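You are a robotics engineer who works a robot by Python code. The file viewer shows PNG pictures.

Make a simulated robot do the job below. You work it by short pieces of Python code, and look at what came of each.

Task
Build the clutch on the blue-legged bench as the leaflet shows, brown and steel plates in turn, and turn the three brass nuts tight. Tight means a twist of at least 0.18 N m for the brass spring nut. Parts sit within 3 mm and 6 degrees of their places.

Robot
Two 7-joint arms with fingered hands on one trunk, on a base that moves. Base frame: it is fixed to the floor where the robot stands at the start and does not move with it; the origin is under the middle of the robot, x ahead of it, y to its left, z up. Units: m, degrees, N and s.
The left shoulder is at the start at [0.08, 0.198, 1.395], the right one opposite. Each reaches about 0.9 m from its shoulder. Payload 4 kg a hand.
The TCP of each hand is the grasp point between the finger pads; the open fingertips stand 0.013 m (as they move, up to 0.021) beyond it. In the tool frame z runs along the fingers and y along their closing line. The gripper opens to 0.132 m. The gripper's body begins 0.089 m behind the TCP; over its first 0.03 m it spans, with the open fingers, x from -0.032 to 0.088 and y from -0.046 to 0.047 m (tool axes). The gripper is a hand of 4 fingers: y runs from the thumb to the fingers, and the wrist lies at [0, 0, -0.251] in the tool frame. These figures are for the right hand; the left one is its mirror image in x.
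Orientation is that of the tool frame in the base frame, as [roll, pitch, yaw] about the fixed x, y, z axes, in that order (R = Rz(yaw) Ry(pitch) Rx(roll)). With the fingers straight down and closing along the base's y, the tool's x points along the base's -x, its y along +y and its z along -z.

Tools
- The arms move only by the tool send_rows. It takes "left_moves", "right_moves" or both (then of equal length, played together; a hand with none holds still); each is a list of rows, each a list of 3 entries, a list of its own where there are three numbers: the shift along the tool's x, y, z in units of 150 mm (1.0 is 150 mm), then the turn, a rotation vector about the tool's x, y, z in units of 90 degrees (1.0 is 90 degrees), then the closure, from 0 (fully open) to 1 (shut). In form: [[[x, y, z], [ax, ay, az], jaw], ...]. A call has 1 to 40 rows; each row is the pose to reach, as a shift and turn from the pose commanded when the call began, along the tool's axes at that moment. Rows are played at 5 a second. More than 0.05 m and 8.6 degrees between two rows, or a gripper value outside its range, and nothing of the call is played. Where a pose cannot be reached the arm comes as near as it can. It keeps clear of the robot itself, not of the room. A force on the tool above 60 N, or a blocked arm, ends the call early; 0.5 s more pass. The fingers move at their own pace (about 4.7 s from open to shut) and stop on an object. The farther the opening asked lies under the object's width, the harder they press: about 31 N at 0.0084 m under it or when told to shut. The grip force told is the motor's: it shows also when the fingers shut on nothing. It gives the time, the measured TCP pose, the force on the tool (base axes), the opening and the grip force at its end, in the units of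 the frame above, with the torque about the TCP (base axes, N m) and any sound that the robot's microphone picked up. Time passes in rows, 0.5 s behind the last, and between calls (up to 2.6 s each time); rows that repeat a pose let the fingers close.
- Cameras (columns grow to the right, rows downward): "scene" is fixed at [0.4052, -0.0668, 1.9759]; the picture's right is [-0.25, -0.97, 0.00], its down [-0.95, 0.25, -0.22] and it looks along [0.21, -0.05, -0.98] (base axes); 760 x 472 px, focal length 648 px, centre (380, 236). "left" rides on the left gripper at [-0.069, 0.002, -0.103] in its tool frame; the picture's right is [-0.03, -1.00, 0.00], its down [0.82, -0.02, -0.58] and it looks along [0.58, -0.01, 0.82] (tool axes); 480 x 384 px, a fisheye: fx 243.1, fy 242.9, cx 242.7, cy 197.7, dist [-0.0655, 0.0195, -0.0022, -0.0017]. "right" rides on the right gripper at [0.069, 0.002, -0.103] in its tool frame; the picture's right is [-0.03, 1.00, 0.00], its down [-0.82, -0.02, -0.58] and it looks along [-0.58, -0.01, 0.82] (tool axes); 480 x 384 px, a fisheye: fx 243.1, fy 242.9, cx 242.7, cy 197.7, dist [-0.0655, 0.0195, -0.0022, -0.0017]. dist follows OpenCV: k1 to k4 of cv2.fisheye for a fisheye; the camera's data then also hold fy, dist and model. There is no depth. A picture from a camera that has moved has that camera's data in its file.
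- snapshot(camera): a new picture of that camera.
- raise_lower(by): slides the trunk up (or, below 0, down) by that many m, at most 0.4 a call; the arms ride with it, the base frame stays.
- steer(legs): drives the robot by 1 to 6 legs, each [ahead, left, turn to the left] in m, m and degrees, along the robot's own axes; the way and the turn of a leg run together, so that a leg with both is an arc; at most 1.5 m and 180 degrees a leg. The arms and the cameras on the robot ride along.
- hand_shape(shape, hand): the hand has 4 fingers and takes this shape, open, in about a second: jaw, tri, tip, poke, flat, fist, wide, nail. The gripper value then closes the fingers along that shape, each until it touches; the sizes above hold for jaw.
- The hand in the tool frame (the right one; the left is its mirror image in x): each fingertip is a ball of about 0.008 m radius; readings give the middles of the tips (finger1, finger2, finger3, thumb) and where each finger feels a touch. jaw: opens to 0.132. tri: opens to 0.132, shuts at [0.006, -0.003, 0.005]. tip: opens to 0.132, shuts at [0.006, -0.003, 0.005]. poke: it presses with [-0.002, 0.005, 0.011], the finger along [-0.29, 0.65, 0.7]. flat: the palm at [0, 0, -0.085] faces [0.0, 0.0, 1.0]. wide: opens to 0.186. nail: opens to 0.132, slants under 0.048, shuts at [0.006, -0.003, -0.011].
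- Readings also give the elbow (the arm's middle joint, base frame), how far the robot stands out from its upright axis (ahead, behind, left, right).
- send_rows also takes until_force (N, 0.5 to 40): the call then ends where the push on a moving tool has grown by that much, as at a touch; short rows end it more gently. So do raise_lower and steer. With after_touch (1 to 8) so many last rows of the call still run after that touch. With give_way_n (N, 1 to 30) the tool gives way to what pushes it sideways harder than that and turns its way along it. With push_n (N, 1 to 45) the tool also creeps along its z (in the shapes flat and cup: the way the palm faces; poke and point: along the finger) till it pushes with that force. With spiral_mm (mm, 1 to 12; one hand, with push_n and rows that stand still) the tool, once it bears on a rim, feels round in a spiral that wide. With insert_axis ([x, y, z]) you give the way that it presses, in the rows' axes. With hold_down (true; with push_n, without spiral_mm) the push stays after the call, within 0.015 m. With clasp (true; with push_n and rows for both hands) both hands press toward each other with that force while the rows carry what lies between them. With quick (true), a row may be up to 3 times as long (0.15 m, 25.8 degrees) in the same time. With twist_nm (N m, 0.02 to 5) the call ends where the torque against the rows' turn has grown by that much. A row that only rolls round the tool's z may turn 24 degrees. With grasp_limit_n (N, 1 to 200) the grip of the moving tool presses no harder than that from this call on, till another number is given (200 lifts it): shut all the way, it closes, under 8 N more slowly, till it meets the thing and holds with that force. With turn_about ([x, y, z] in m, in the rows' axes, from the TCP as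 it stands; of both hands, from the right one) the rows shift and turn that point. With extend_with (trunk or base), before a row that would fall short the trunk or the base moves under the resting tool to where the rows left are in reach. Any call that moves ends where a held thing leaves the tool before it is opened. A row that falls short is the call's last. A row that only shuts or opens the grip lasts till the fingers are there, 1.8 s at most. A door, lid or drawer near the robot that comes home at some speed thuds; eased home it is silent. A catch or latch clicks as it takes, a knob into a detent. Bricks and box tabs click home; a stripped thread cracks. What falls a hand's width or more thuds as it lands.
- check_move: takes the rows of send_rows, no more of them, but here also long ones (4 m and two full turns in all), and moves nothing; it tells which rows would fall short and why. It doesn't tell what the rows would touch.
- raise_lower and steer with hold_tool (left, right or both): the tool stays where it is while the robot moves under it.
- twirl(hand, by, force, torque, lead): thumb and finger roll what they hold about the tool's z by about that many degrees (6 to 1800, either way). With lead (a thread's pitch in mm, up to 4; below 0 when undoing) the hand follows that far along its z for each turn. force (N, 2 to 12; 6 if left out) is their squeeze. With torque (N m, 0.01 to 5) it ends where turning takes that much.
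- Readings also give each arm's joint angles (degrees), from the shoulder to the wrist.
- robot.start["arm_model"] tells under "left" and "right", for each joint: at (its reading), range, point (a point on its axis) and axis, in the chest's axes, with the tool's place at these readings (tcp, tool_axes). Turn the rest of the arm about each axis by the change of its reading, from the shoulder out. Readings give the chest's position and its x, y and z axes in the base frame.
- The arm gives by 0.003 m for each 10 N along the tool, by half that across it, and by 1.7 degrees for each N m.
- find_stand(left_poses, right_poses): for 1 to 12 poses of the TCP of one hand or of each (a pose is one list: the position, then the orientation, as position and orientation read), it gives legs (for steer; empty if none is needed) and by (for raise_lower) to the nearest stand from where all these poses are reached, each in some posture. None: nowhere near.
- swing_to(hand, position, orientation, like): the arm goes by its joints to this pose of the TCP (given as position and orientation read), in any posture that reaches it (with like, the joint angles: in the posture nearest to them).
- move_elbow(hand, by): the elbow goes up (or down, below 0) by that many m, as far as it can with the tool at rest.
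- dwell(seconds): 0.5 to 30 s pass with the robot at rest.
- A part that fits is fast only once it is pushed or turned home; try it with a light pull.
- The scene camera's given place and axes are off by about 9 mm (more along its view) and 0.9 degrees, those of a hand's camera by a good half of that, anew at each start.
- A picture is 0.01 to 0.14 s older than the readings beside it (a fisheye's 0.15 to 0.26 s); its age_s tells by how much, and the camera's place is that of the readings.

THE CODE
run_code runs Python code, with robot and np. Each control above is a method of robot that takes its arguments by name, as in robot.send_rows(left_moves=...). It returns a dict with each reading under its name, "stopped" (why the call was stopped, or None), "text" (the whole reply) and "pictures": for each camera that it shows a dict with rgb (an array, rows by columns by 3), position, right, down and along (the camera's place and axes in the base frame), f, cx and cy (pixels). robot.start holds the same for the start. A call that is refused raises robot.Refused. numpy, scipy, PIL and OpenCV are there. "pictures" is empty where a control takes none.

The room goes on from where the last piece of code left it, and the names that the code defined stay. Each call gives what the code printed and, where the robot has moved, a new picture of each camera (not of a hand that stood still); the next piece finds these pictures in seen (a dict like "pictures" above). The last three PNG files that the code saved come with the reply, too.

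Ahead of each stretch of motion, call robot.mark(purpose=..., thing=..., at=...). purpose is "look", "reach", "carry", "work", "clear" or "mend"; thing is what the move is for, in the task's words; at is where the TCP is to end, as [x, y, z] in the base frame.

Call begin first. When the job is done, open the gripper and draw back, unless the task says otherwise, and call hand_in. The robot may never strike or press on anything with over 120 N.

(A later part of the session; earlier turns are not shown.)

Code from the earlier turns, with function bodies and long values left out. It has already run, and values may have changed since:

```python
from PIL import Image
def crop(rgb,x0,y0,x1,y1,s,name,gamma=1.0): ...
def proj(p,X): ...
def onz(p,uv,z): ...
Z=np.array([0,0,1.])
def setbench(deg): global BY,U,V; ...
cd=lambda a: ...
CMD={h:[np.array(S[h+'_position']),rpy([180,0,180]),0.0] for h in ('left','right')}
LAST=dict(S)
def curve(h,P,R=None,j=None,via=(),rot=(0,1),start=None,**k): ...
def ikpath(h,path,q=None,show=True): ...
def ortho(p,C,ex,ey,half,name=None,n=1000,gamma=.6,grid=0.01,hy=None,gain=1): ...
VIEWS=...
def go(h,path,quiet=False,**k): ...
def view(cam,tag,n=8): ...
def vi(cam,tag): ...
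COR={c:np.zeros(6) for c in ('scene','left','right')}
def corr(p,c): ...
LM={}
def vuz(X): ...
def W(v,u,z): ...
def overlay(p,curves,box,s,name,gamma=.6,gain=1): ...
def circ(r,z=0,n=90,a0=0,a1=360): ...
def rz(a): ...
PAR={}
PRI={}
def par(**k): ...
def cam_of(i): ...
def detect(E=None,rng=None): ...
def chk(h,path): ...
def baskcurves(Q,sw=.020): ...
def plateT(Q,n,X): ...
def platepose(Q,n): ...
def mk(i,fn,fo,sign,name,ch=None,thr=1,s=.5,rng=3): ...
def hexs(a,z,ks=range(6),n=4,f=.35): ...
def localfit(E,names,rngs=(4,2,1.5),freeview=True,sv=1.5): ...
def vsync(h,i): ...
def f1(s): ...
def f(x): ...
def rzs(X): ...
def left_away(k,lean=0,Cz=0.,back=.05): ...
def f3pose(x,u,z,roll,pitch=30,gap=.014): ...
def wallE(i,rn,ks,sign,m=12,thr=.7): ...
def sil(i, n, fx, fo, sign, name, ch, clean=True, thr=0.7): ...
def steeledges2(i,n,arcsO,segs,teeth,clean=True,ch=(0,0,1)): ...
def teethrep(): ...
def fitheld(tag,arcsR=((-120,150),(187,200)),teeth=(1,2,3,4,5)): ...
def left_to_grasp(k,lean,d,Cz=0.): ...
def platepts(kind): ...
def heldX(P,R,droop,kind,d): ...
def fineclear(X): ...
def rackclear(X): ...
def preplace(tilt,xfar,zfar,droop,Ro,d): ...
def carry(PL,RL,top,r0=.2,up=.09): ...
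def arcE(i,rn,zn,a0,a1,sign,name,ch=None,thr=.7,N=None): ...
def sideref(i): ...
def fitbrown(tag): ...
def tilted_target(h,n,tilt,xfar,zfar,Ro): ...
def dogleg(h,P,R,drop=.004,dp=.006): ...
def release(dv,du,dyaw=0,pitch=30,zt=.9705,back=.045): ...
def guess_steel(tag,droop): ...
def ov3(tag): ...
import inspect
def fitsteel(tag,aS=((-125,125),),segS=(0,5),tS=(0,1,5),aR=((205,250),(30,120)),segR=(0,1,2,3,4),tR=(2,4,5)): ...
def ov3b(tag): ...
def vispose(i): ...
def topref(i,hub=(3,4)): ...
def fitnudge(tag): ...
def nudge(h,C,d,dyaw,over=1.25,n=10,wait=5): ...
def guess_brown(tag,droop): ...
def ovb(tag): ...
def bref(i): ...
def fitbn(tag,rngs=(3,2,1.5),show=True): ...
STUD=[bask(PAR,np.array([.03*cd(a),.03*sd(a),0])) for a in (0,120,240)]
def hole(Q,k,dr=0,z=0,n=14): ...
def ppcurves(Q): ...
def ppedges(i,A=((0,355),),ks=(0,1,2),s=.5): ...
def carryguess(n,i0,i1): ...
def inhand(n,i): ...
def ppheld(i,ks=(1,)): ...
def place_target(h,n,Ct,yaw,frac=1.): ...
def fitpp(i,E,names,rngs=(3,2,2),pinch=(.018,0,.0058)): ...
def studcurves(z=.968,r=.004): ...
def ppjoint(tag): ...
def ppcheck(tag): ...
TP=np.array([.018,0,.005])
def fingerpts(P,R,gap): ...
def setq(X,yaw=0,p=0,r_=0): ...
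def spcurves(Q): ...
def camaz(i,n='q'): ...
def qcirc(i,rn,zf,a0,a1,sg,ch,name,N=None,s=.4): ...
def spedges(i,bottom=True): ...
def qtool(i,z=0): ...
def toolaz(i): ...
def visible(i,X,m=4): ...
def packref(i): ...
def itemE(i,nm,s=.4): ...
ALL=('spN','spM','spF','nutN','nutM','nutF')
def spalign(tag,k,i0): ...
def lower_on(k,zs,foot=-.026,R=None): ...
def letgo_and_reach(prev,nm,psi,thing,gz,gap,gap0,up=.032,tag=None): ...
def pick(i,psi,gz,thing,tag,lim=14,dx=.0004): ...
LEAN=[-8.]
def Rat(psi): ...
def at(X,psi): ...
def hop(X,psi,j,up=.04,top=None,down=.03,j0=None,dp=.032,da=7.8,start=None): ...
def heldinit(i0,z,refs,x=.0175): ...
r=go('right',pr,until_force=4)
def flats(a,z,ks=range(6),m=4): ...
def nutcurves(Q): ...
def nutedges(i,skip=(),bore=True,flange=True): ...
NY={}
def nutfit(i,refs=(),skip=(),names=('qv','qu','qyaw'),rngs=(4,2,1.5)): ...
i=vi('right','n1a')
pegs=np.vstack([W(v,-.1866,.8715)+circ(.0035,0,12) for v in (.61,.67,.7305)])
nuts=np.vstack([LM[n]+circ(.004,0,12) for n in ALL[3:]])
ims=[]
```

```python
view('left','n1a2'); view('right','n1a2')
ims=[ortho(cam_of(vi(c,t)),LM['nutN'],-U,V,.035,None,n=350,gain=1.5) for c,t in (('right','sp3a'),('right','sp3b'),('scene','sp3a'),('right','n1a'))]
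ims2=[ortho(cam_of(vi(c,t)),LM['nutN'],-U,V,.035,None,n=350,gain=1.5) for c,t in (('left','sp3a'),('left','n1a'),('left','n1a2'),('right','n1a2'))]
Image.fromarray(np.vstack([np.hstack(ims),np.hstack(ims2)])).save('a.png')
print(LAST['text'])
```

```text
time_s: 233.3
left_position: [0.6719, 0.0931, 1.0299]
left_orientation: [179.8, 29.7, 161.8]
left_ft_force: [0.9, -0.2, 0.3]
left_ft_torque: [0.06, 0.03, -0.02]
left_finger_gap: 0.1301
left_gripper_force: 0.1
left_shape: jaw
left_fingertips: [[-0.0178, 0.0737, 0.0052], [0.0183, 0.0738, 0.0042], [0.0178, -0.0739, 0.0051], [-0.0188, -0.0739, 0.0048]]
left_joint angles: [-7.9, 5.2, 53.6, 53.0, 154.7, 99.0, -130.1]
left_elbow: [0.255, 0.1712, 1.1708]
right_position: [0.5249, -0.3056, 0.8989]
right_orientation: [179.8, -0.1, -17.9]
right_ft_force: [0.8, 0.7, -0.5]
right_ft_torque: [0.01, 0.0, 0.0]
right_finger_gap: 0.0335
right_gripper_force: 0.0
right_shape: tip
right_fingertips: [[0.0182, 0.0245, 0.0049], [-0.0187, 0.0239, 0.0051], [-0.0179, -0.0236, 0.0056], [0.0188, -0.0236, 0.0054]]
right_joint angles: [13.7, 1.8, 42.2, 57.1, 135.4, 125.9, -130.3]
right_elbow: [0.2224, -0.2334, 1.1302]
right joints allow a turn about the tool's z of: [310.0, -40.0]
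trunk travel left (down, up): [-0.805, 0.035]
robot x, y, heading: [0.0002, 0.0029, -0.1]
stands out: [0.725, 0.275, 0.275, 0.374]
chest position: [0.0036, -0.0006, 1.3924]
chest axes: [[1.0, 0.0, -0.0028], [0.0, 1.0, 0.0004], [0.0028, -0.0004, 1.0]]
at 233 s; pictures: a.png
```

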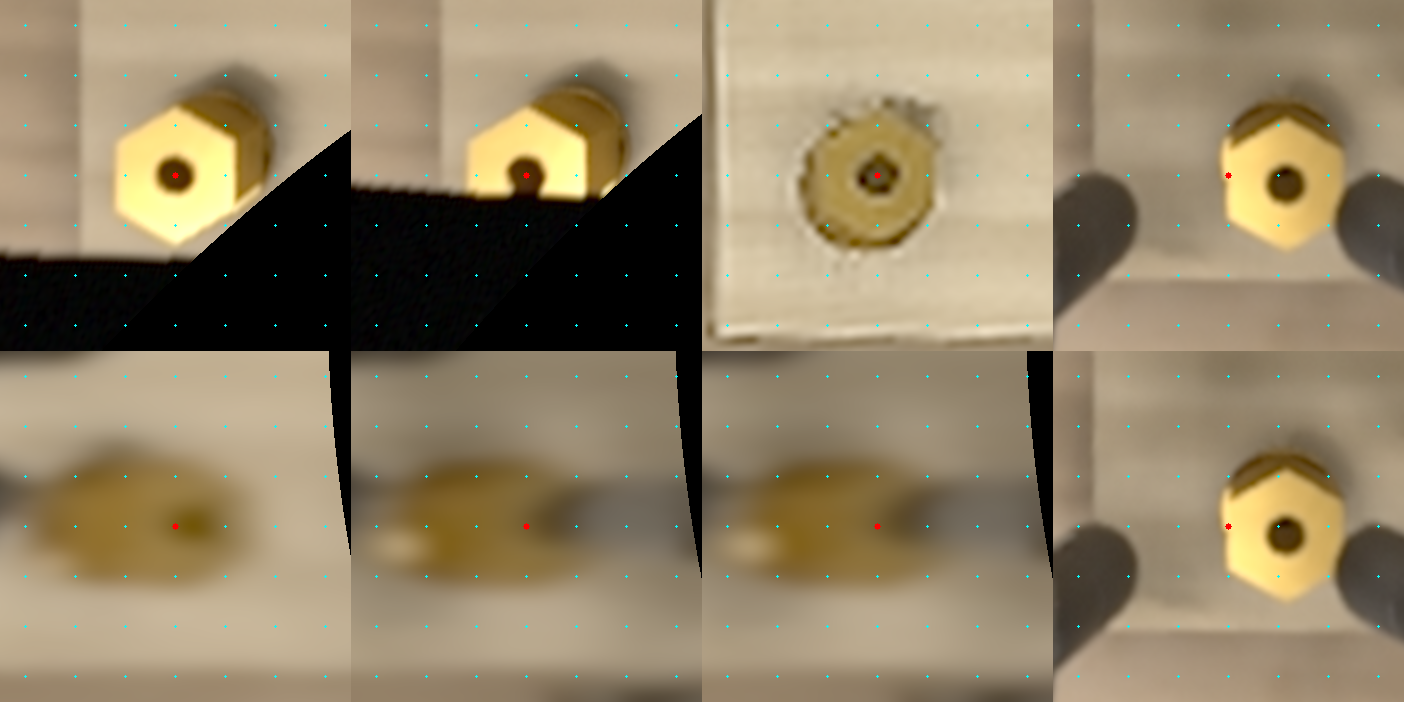

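```python
Xn=LM['nutN']-U*.0115-V*.0017
ims=[]
for t in ('sp3a','n1a2'):
    overlay(cam_of(vi('left',t)),[np.vstack([LM['nutN']+circ(.013,-.013,24),LM['nutN']+circ(.012,0,24)]),np.vstack([Xn+circ(.013,-.013,24),Xn+circ(.012,0,24)])],(450,170,480,215),20,'c.png',.6,1.5); ims.append(np.array(Image.open('c.png')))
Image.fromarray(np.hstack(ims)).save('c.png')
crop(cam_of(vi('right','n1a2'))['rgb'],170,90,350,210,6,'a.png',.6)
view('scene','n1a2'); overlay(cam_of(vi('scene','n1a2')),[LM['nutN']+circ(.013,-.013,24),Xn+circ(.013,-.013,24)],(470,225,560,305),10,'b.png')
```

```text
at 233 s; pictures: c.png, a.png, b.png
```

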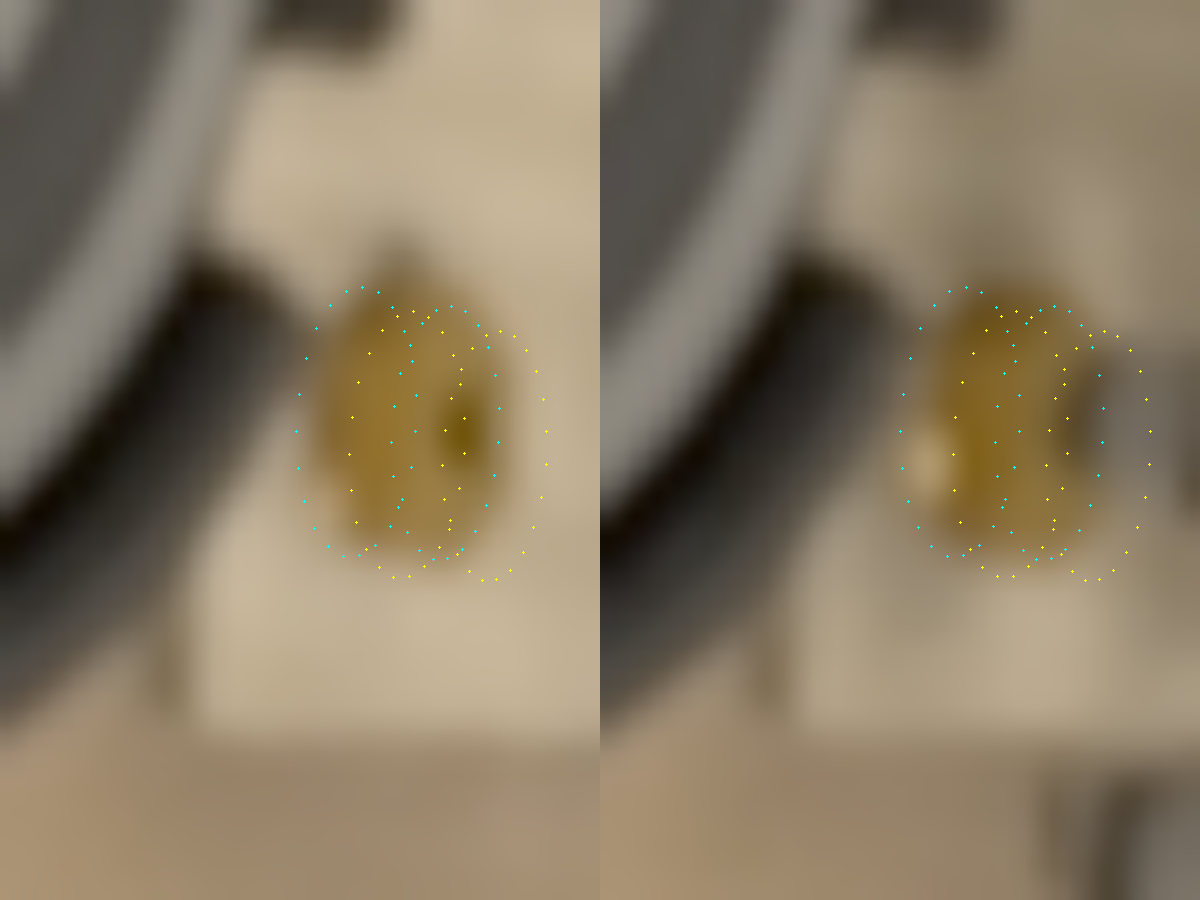

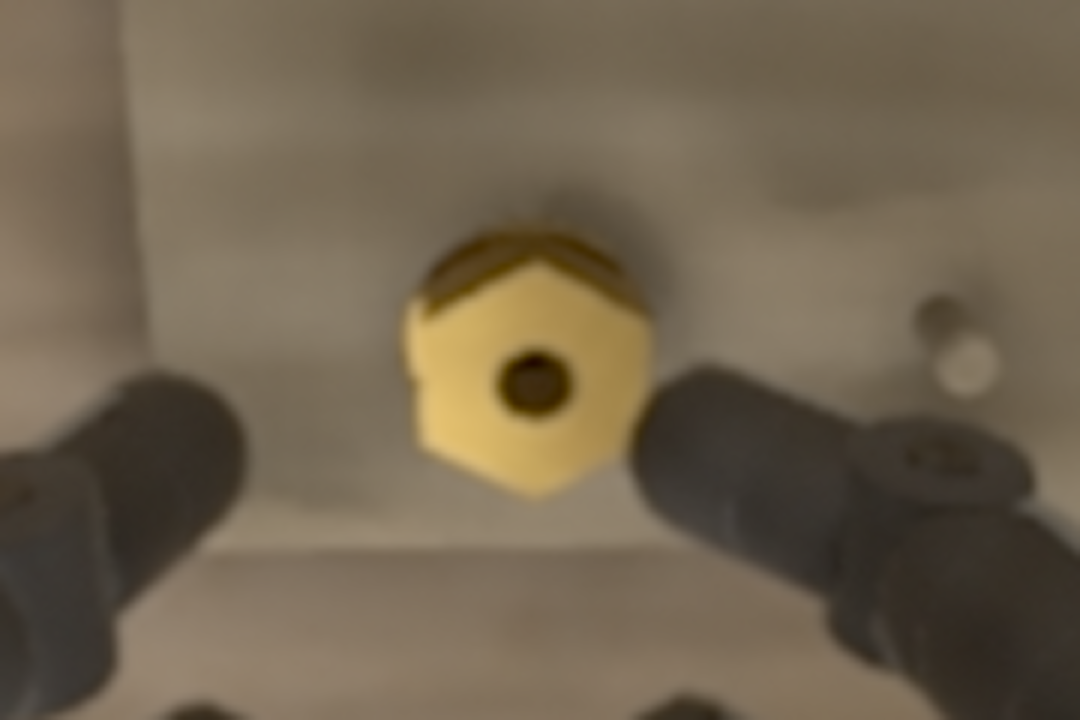

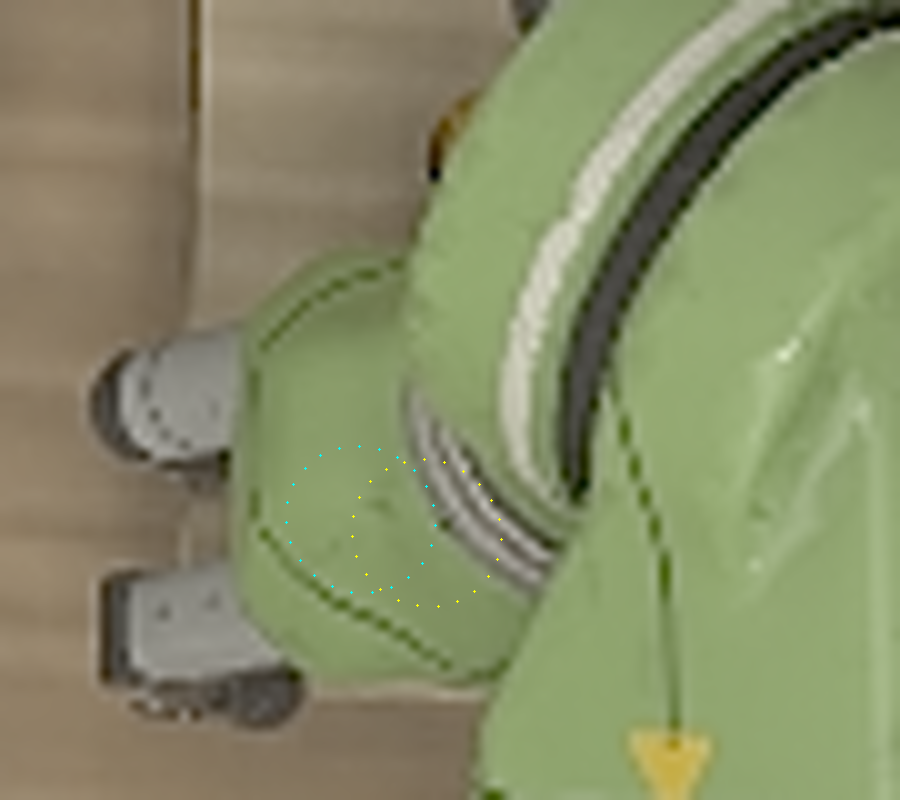

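```python
a=robot.snapshot(camera='left')['pictures']['left']; b=robot.snapshot(camera='right')['pictures']['right']
print({k:v for k,v in b.items() if k!='rgb'})
crop(a['rgb'],420,110,480,230,8,'a.png',.55); crop(b['rgb'],0,0,480,260,2.5,'b.png',.6)
for nm,uv in (('nut',(259,154)),('pegN',(331,150)),('pegM',(340,60)),('nutM',(282.5,44.5))): print(nm,vuz(onz(cam_of(vi('right','n1a2')),np.array([uv],float),.873)))
```

```text
{'position': array([ 0.5888, -0.3289,  1.0033]), 'right': array([-0.331 , -0.9436,  0.0035]), 'down': array([-0.7698,  0.2723,  0.5773]), 'along': array([-0.5457,  0.1884, -0.8165]), 'f': 243.1, 'cx': 242.7, 'cy': 197.7, 'fy': 242.9, 'dist': array([-0.0655,  0.0195, -0.0022, -0.0017]), 'model': 'fisheye', 'age_s': 0.166}
nut [ 0.6074 -0.1386  0.873 ]
pegN [ 0.6111 -0.1845  0.873 ]
pegM [ 0.6691 -0.1846  0.873 ]
nutM [ 0.6746 -0.151   0.873 ]
at 233 s; pictures: a.png, b.png
```

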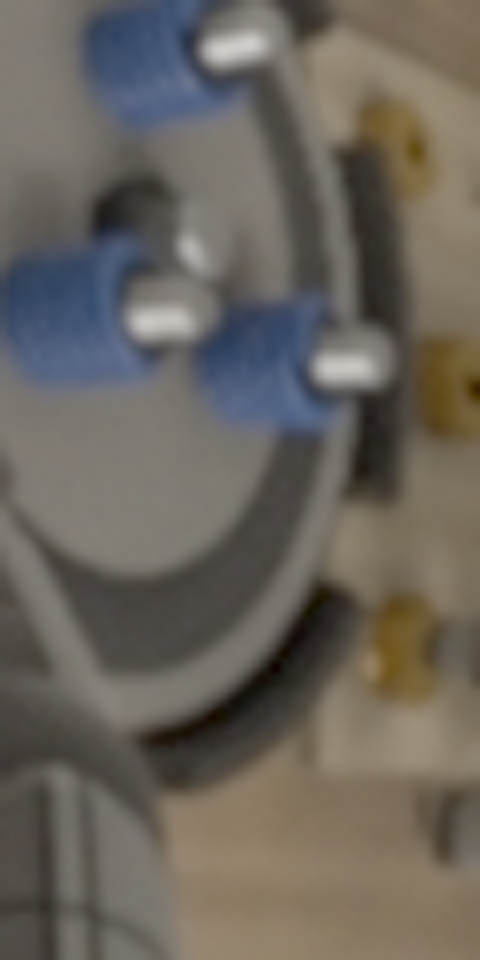

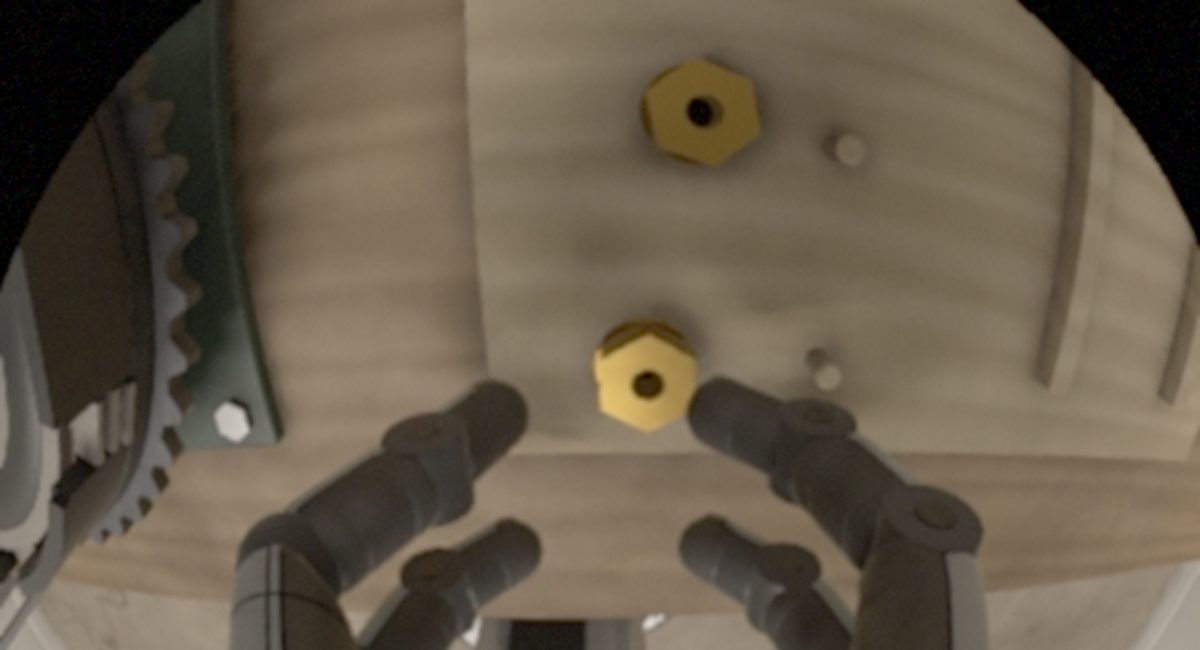

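```python
i=vi('right','n1a2'); localfit([itemE(i,'nutM')],[],(4,2)); setq(np.r_[onz(cam_of(i),np.array([[259,154.]]),PAR['znut'])],30); nutfit(i)
vsync('right',i); G=np.r_[platepose(PAR,'q')[0][:2],.888]; P,R=at(G,180+PAR['qyaw']-30); P0=CMD['right'][0]
robot.mark(purpose='reach',thing='first brass nut',at=[float(x) for x in P-Z*.017])
r=go('right',curve('right',P,R,dp=.008),until_force=4); view('right','n1b'); view('left','n1b'); i=vi('right','n1b')
overlay(cam_of(i),nutcurves(PAR)+[pegs,nuts],(150,10,380,230),4.5,'a.png',.6,1.3)
overlay(cam_of(vi('left','n1b')),[np.vstack([LM['nutN']+circ(.013,-.013,24),LM['nutN']+circ(.012,0,24)]),np.vstack([Xn+circ(.013,-.013,24),Xn+circ(.012,0,24)])],(450,170,480,215),20,'c.png',.6,1.5)
```

```text
nutM 20 / 20 med 0.07 mad 0.1;
  view d [array([ 0.4, -0. , -1.6,  0.3,  0.3,  0.2])]
  bore 30 / 30 med 0.2 mad 0.2;
  view d []
  bore 30 / 30 med 0.19 mad 0.19;  f0 4 / 4 med -0.04 mad 0.05;  f1 3 / 4 med -0.31 mad 0.31;  f2 4 / 4 med -0.02 mad 0.03;  f3 4 / 4 med -0.01 mad 0.11;  f4 3 / 4 med 0.02 mad 0.02;  f5 4 / 4 med -0.02 mad 0.09;  flange 7 / 10 med -0.68 mad 0.68;
  view d []
top in tool [0.0154 0.0098 0.0263] axis [ 0.0009  0.0026 -1.    ] world [ 0.6086 -0.1388  0.8741]
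yaw 30.26573695435686
t 235.0 stopped: None | pos [ 0.5183 -0.3137  0.8929] err mm [ 0.1  1.9 -0.1] rot err [-0.19  0.06  0.15]
  F [-0.4, 0.5, -1.0] T [0.0, 0.0, 0.0] gap 0.0335 grip 0.1 q [14.8, 1.2, 41.7, 57.4, 136.2, 124.6, -131.0] chest z 1.3924
  tips [[0.0182, 0.0245, 0.0049], [-0.0187, 0.0239, 0.0051], [-0.0179, -0.0236, 0.0056], [0.0188, -0.0236, 0.0054]]
   {"right joints allow a turn about the tool's z of": [310.0, -40.0]}
at 235 s; pictures: scene, right, a.png, c.png
```

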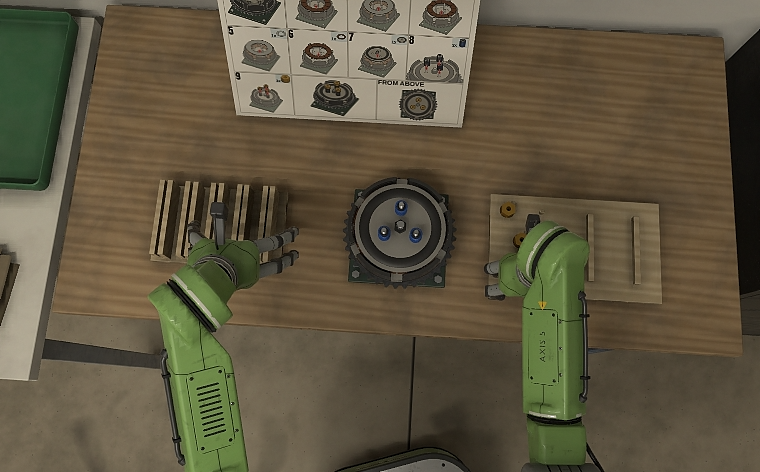

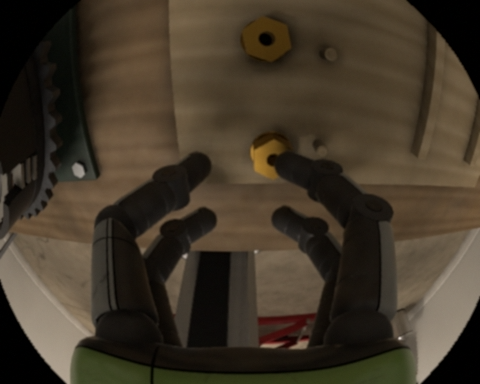

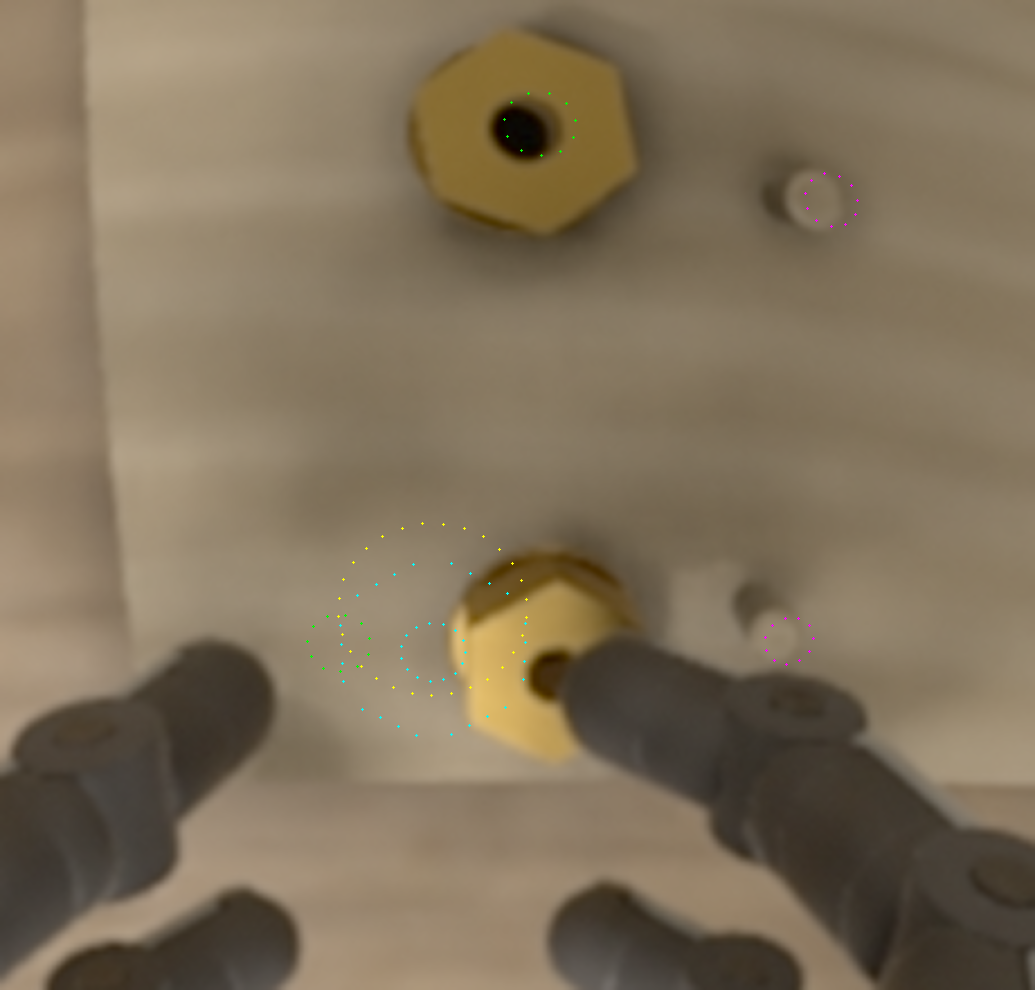

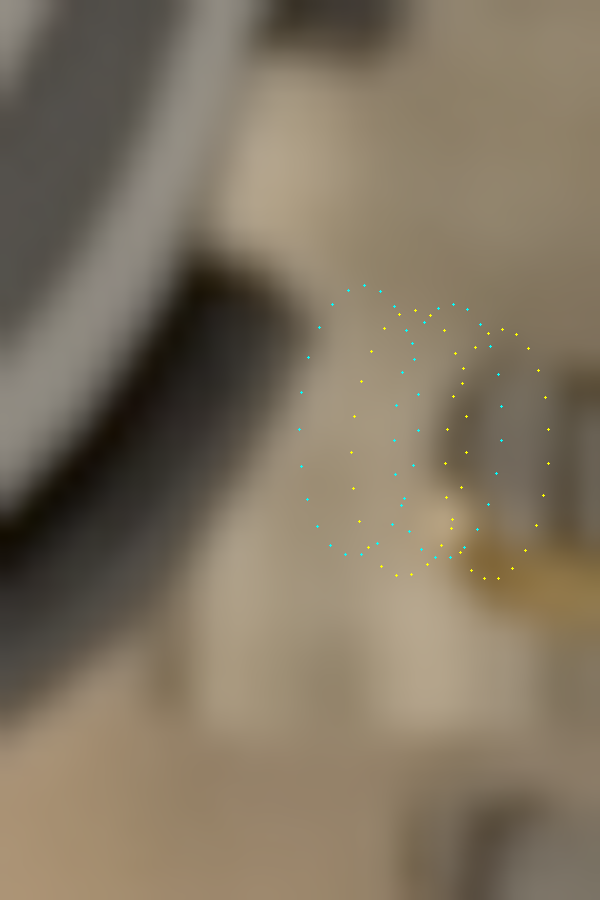

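```python
i=vi('right','n1b'); localfit([itemE(i,'nutM')],[],(5,2)); setq(np.r_[onz(cam_of(i),np.array([[273.5,160.]]),PAR['znut'])],30)
a=camaz(i); localfit([qcirc(i,'Nb',lambda Q:0,-40,150,1,None,'bore')]+nutedges(i,skip=(3,4),bore=False,flange=False),['qv','qu','qyaw'],(3,2,1.5),freeview=False); qtool(i); print(PAR['qyaw'],cam_of(i).get('age_s'),cam_of(vi('left','n1b')).get('age_s'))
overlay(cam_of(i),nutcurves(PAR)+[pegs],(200,100,350,210),7,'a.png',.6,1.3)
overlay(cam_of(vi('left','n1b')),nutcurves(PAR),(450,170,480,215),20,'c.png',.6,1.5)
```

```text
nutM 20 / 20 med 0.07 mad 0.11;
  view d [array([ 1.3, -0. , -1.1,  0.3,  0.4,  0.3])]
  bore 17 / 17 med 0.1 mad 0.1;  f0 4 / 4 med -0.02 mad 0.02;  f1 2 / 4 med -0.12 mad 0.12;  f2 4 / 4 med -0.11 mad 0.11;  f5 2 / 4 med 0.19 mad 0.19;
  view d []
top in tool [0.0148 0.018  0.0186] axis [ 0.0022  0.0025 -1.    ] world [ 0.6055 -0.1563  0.8741]
31.599246470039535 0.171 0.225
at 235 s; pictures: a.png, c.png
```

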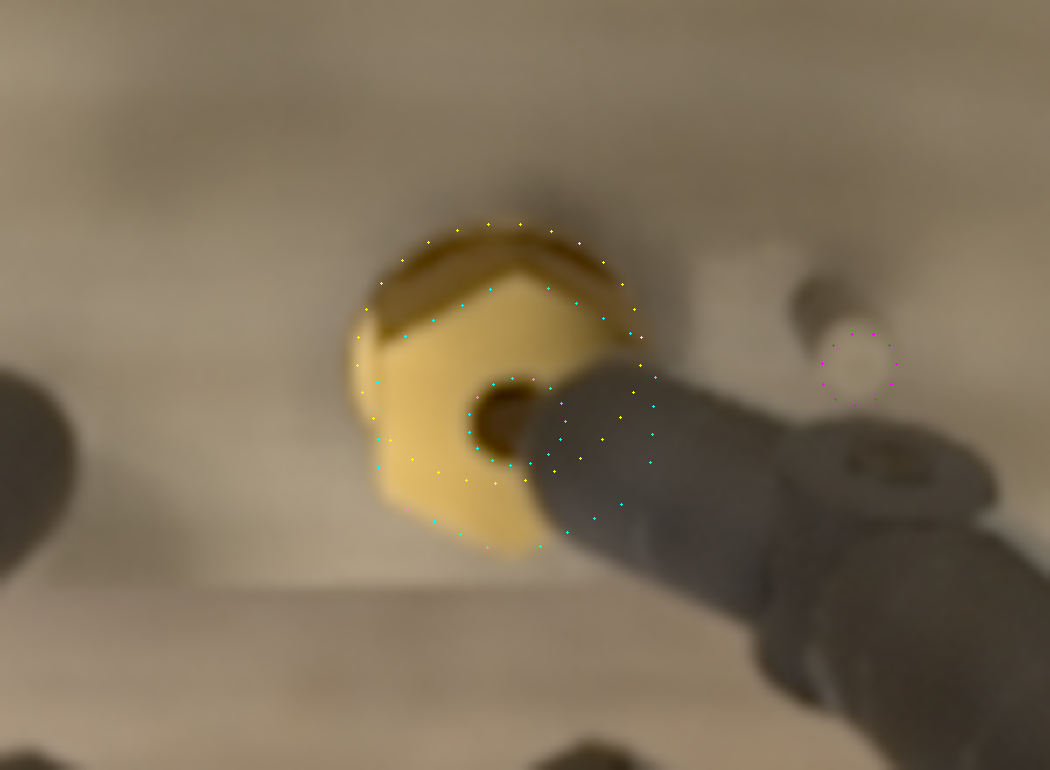

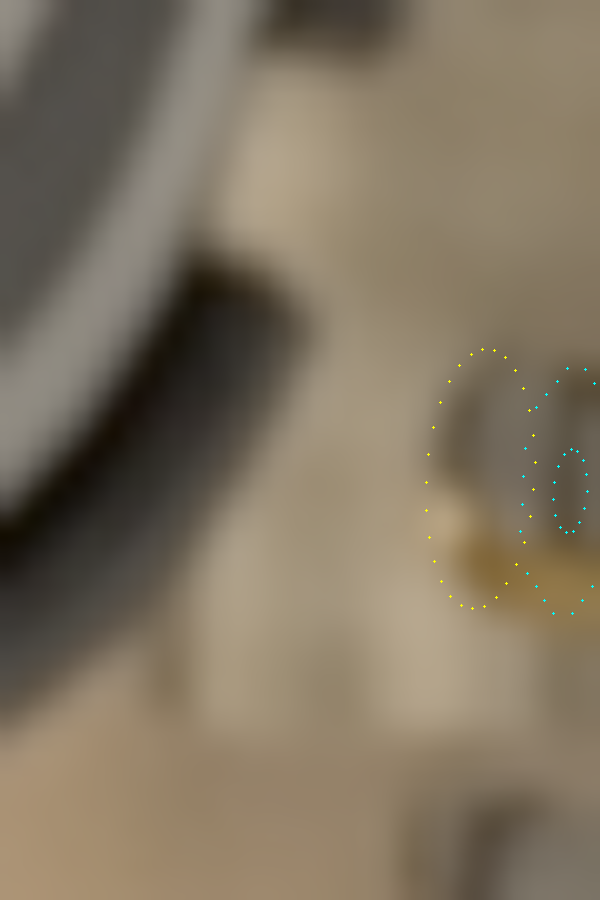

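```python
LM['nutN']=platepose(PAR,'q')[0]; PAR['nutNv'],PAR['nutNu']=PAR['qv'],PAR['qu']; NY['nutN']=PAR['qyaw']
vsync('right',i); P,R=at(np.r_[LM['nutN'][:2],.888],NY['nutN']+90); P0=CMD['right'][0]
robot.mark(purpose='reach',thing='first brass nut',at=[float(x) for x in P-Z*.017])
r=go('right',curve('right',P,R,via=[(P+P0)/2+Z*.008],da=8.3)); view('right','n1c'); i=vi('right','n1c')
setq(LM['nutN'],NY['nutN']); nutfit(i)
overlay(cam_of(i),nutcurves(PAR)+[pegs,nuts],(110,30,380,230),4,'a.png',.6,1.3)
```

```text
t 237.2 stopped: None | pos [ 0.5237 -0.3192  0.8931] err mm [ 1.  -0.   0.1] rot err [ 0.05  0.22 -0.08]
  F [-0.2, 0.9, 0.5] T [0.01, 0.0, 0.01] gap 0.0335 grip 0.1 q [15.3, 5.8, 34.1, 61.8, 134.8, 127.1, -74.1] chest z 1.3924
  tips [[0.0182, 0.0245, 0.0049], [-0.0187, 0.0239, 0.0051], [-0.0179, -0.0236, 0.0056], [0.0188, -0.0236, 0.0054]]
   {"right joints allow a turn about the tool's z of": [250.0, -100.0]}
  bore 30 / 30 med 0.26 mad 0.26;
  view d []
  bore 30 / 30 med 0.3 mad 0.3;  f0 4 / 4 med 0.05 mad 0.1;  f1 4 / 4 med -0.0 mad 0.0;  f2 4 / 4 med -0.1 mad 0.1;  f3 4 / 4 med -0.2 mad 0.2;  f4 4 / 4 med 0.0 mad 0.1;  f5 4 / 4 med 0.0 mad 0.0;  flange 9 / 10 med -0.5 mad 0.5;
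  view d []
top in tool [0.0177 0.0011 0.0183] axis [-0.0005  0.0021 -1.    ] world [ 0.6049 -0.1551  0.8741]
yaw 30.38082445542774
at 237 s; pictures: scene, right, a.png
```

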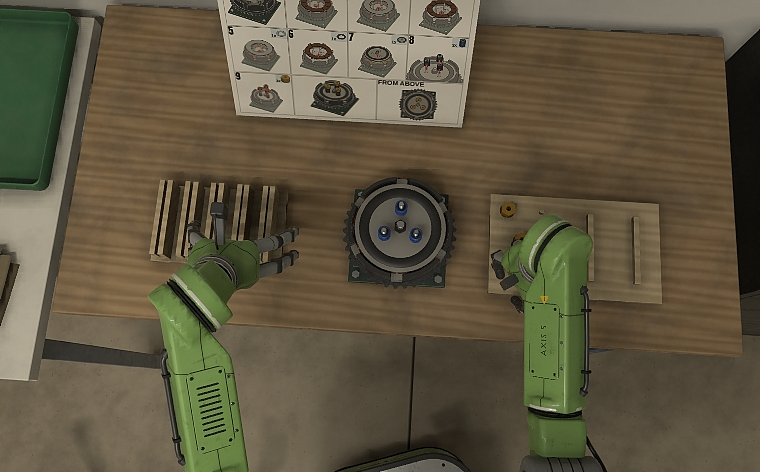

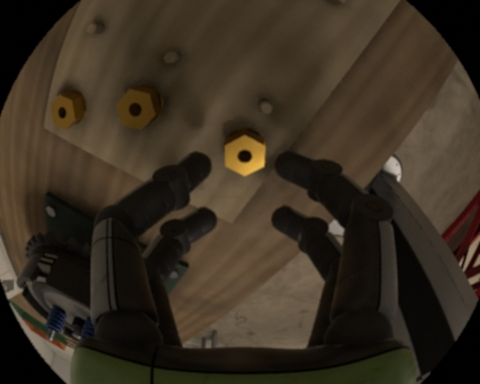

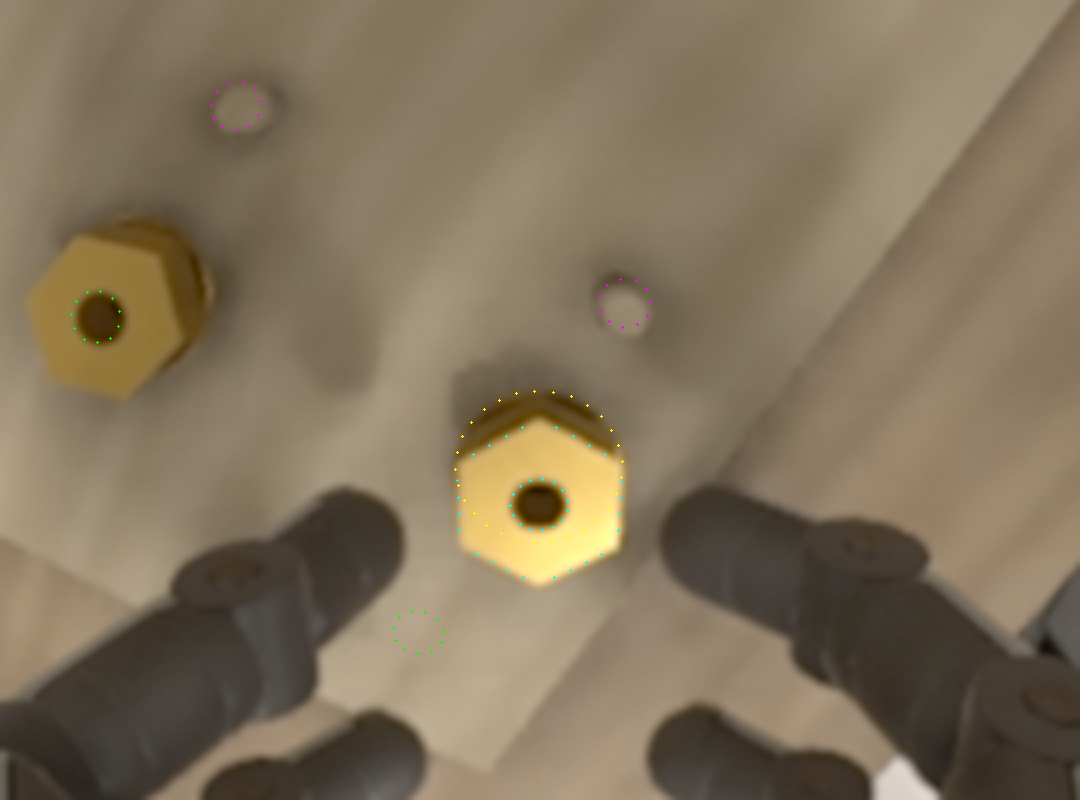

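```python
i0=pick(i,PAR['qyaw']+90,.871,'first brass nut','n1d',dx=0)
heldinit(i0,PAR['znut'],('nutM','nutF'))
def heldskip(i):
    a=toolaz(i)-PAR['qyaw']; return [k for k in range(6) if abs(cd(60*k-a))<.4]
nutfit(i0,skip=heldskip(i0))
overlay(cam_of(i0),nutcurves(PAR)+[pegs,nuts],(100,30,330,230),5,'a.png',.6,1.3)
```

```text
t 240.3 stopped: None | pos [ 0.5222 -0.3194  0.8761] err mm [-0.6 -1.6  0.1] rot err [-0.03 -0.31  0.24]
  F [-0.4, 0.4, 1.1] T [-0.01, -0.02, -0.02] gap 0.0138 grip 14.4 q [15.4, 5.8, 31.7, 62.1, 137.3, 123.2, -70.9] chest z 1.3924
  tips [[0.0179, 0.0166, 0.0042], [-0.0174, 0.0046, 0.0039], [-0.0174, -0.005, 0.0039], [0.0186, -0.0171, 0.0042]]
   {'left_mean force': [-0.13, 0.0, -0.05], 'right_mean force': [0.07, -0.01, 0.05], 'right_touch': [[0.018, 0.0122, 0.0043], None, None, [0.0188, -0.0112, 0.0041]], "right joints allow a turn about the tool's z of": [240.0, -100.0]}
  nutM 20 / 20 med 0.0 mad 0.05;  nutF 20 / 20 med 0.19 mad 0.19;
  view d [array([ 0.1, -0.8, -0.3,  0.4, -0. ,  0.2])]
  bore 30 / 30 med 0.22 mad 0.22;
  view d []
  bore 30 / 30 med 0.19 mad 0.19;  f1 4 / 4 med -0.17 mad 0.17;  f2 4 / 4 med -0.41 mad 0.41;  f4 4 / 4 med -0.1 mad 0.1;  f5 4 / 4 med -0.05 mad 0.05;  flange 5 / 10 med -1.33 mad 1.33;
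  view d []
top in tool [0.0183 0.0002 0.0012] axis [ 0.0023 -0.0066 -1.    ] world [ 0.6046 -0.1567  0.8741]
yaw 30.534780470581257
at 240 s; pictures: scene, right, a.png
```

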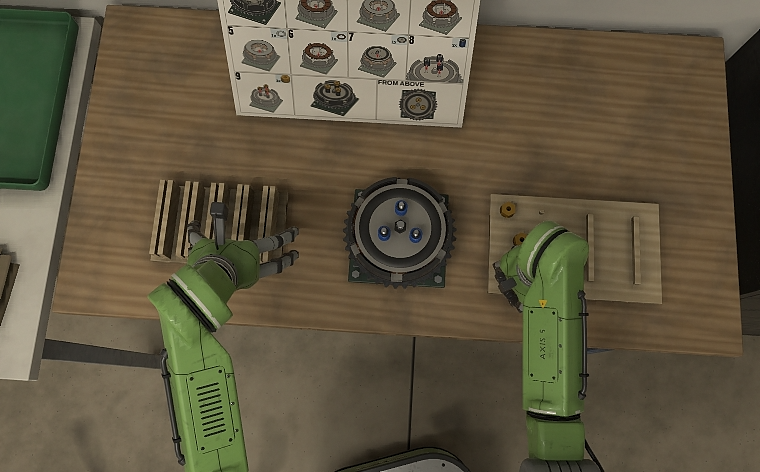

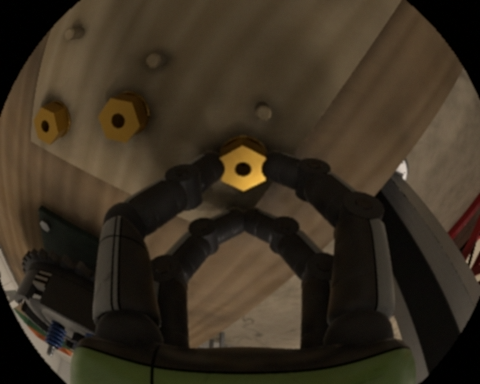

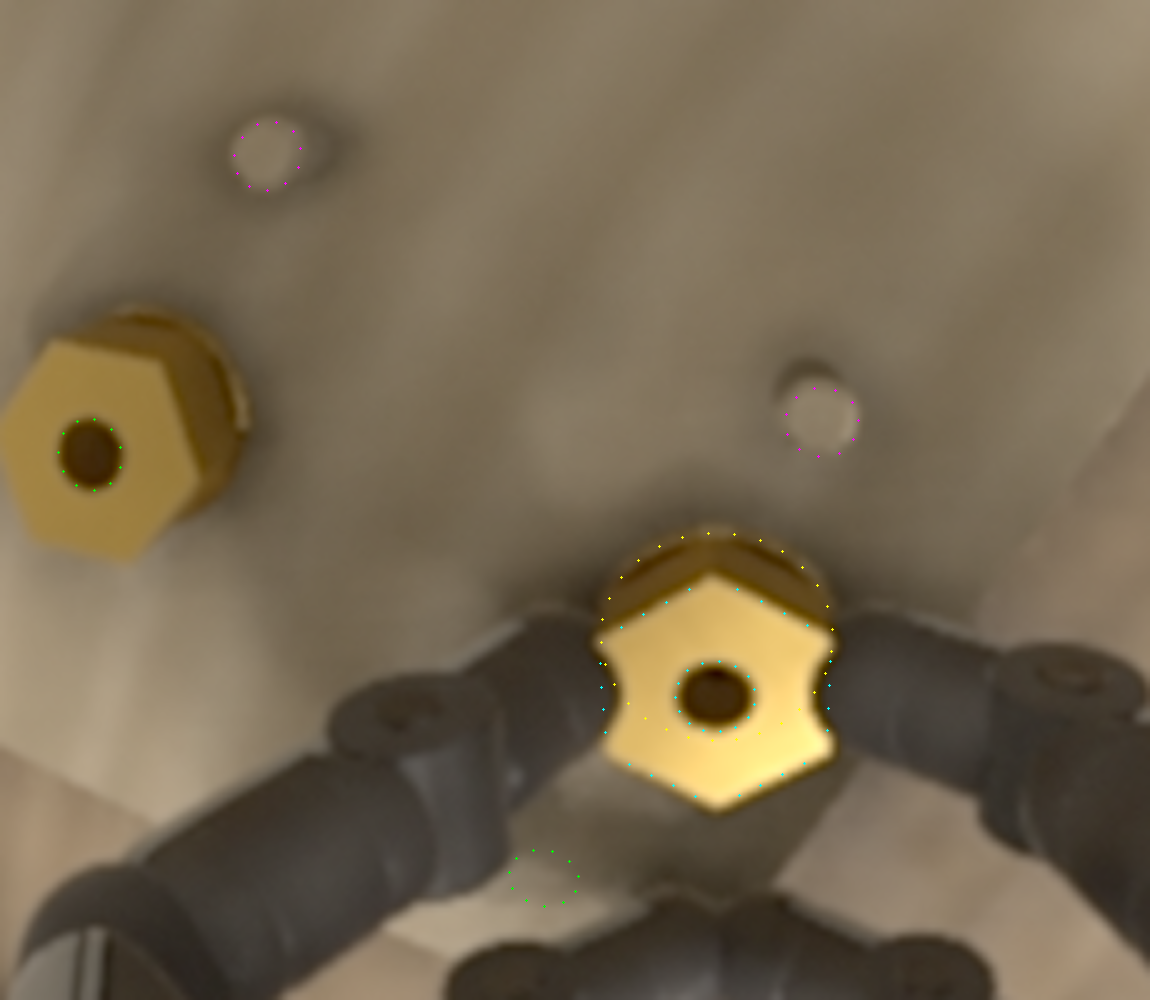

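```python
vsync('right',i0); X=STUD[0]+Z*.986; pr=hop(X,92,1.,up=.025,down=.012,top=1.035,dp=.028)
test=pr+[(*at(STUD[0]+Z*z,a),1.) for z,a in ((.977,92),(.975,45),(.965,0),(.965,-45),(.965,-90))]
assert chk('right',test)['text'].startswith('every'); ikpath('right',test)
print([fineclear(np.vstack([fingerpts(p,R,.02),p+R@TP-Z*.012])) for p,R,j in pr])
robot.mark(purpose='carry',thing='first brass nut',at=[float(x) for x in at(STUD[0]+Z*.976,92)[0]])
r=go('right',pr); view('right','n1e'); view('left','n1e')
def nutalign(tag,k,i0,bore=True,tilt=True):
    i=vi('right',tag); localfit(packref(i),[],(5,2,1.5),sv=2); carryguess('q',i0,i)
    for n_ in ('qv','qu'): PRI[n_]=(PAR[n_],.001)
    PRI['qz']=(PAR['qz'],.0002); PRI['qyaw']=(PAR['qyaw'],5)
    for n_ in ('qp','qr'): PRI[n_]=(PAR[n_],1.)
    localfit(nutedges(i,heldskip(i),bore=bore,flange=False),['qv','qu','qz','qyaw']+['qp','qr']*tilt,(3,2,1.5),freeview=False); qtool(i); print('tilt',round(PAR['qp'],2),round(PAR['qr'],2),'yaw',round(PAR['qyaw'],1))
    print('foot-stud',(vuz(plateT(PAR,'q',np.array([0,0,-.0135]))-STUD[k])*1e3).round(2),'top-stud',(vuz(plateT(PAR,'q',np.zeros(3))-STUD[k])*1e3).round(2))
    overlay(cam_of(i),nutcurves(PAR)+ppcurves(PAR)+[studcurves()],(110,20,380,240),4,'a.png',.6,1.3); return i
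i=nutalign('n1e',0,i0)
```

```text
right hand would fall short: row 20 (row 20: joint 4, 7 at its end (1 is at the shoulder); short by 0.002 m and 18.0 degrees; another posture of the arm reaches the last pose; with extend_with the robot looks for a place from which the rows are in reach)
Traceback (most recent call last):
  File "code143", line 4, in <module>
    assert chk('right',test)['text'].startswith('every'); ikpath('right',test)
           ~~~~~~~~~~~~~~~~~~~~~~~~~~~~~~~~~~~~^^^^^^^^^
AssertionError
at 240 s; pictures: scene
```

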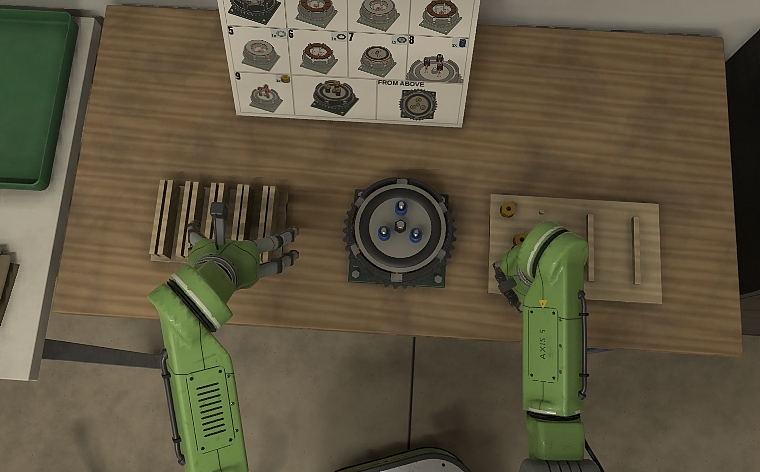

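```python
X=STUD[0]+Z*.986; pr=hop(X,106,1.,up=.025,down=.012,top=1.035,dp=.028)
test=pr+[(*at(STUD[0]+Z*.966,a),1.) for a in np.linspace(106,-70,9)]
c=chk('right',test); ikpath('right',test); assert chk('right',pr)['text'].startswith('every')
print([fineclear(np.vstack([fingerpts(p,R,.02),p+R@TP-Z*.012])) for p,R,j in pr])
robot.mark(purpose='carry',thing='first brass nut',at=[float(x) for x in at(STUD[0]+Z*.976,106)[0]])
r=go('right',pr); view('right','n1e'); view('left','n1e')
def nutalign(tag,k,i0,bore=True,tilt=True):
    i=vi('right',tag); localfit(packref(i),[],(5,2,1.5),sv=2); carryguess('q',i0,i)
    for n_ in ('qv','qu'): PRI[n_]=(PAR[n_],.001)
    PRI['qz']=(PAR['qz'],.0002); PRI['qyaw']=(PAR['qyaw'],5)
    for n_ in ('qp','qr'): PRI[n_]=(PAR[n_],1.)
    localfit(nutedges(i,heldskip(i),bore=bore,flange=False),['qv','qu','qz','qyaw']+['qp','qr']*tilt,(3,2,1.5),freeview=False); qtool(i); print('tilt',round(PAR['qp'],2),round(PAR['qr'],2),'yaw',round(PAR['qyaw'],1))
    print('foot-stud',(vuz(plateT(PAR,'q',np.array([0,0,-.0135]))-STUD[k])*1e3).round(2),'top-stud',(vuz(plateT(PAR,'q',np.zeros(3))-STUD[k])*1e3).round(2))
    overlay(cam_of(i),nutcurves(PAR)+ppcurves(PAR)+[studcurves()],(110,20,380,240),4,'a.png',.6,1.3); return i
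i=nutalign('n1e',0,i0)
```

```text
right hand would fall short: row 24 (row 24: joint 3, 4, 7 at its end (1 is at the shoulder); short by 0.001 m and 30.0 degrees; another posture of the arm reaches the last pose; with extend_with the robot looks for a place from which the rows are in reach)
23 [ -2.  59.  -6.  42. 141. 116. 142.] 0.0 elbow [ 0.3788 -0.1863  1.2354] wrist [ 0.6855 -0.1749  1.2223]
every row is in reach
[(122, 68), (122, 68), (118, 69), (109, 73), (100, 68), (89, 57), (74, 54), (54, 60), (40, 65), (38, 67), (38, 71), (35, 73), (24, 63), (9, 47), (2, 41)]
t 244.5 stopped: None | pos [ 0.6861 -0.1396  0.991 ] err mm [ 0.6 -0.7  0. ] rot err [ 0.12  0.5  -0.08]
  F [0.0, -0.1, -0.7] T [0.0, 0.01, 0.01] gap 0.0138 grip 14.0 q [-5.5, 53.8, 7.2, 36.0, 139.1, 120.2, -33.4] chest z 1.3926
  tips [[0.0179, 0.0166, 0.0042], [-0.0174, 0.0046, 0.0039], [-0.0174, -0.005, 0.0039], [0.0186, -0.0171, 0.0042]]
   {'right_touch': [[0.018, 0.0113, 0.0035], None, None, [0.0195, -0.0117, 0.0041]], "right joints allow a turn about the tool's z of": [200.0, -140.0]}
  Pa 35 / 35 med -0.08 mad 0.1;  Pb 35 / 35 med 0.02 mad 0.11;  wo 6 / 9 med -0.49 mad 0.49;  wo 7 / 9 med 0.51 mad 0.51;  wo 3 / 9 med 0.94 mad 0.94;
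  view d [array([ 1.6,  0.5, -0.1, -0.5,  0.6, -0. ])]
  bore 24 / 30 med -0.01 mad 0.09;  f1 4 / 4 med 0.15 mad 0.15;  f2 4 / 4 med 0.4 mad 0.4;  f4 4 / 4 med -0.01 mad 0.06;  f5 4 / 4 med 0.03 mad 0.07;
  view d []
top in tool [0.0183 0.0002 0.0012] axis [-0.0142 -0.0015 -0.9999] world [0.6994 0.0635 0.9904]
tilt 0.43 -0.75 yaw 16.0
foot-stud [ -0.39  -0.37 976.87] top-stud [ -0.34  -0.17 990.37]
at 244 s; pictures: scene, right, a.png
```

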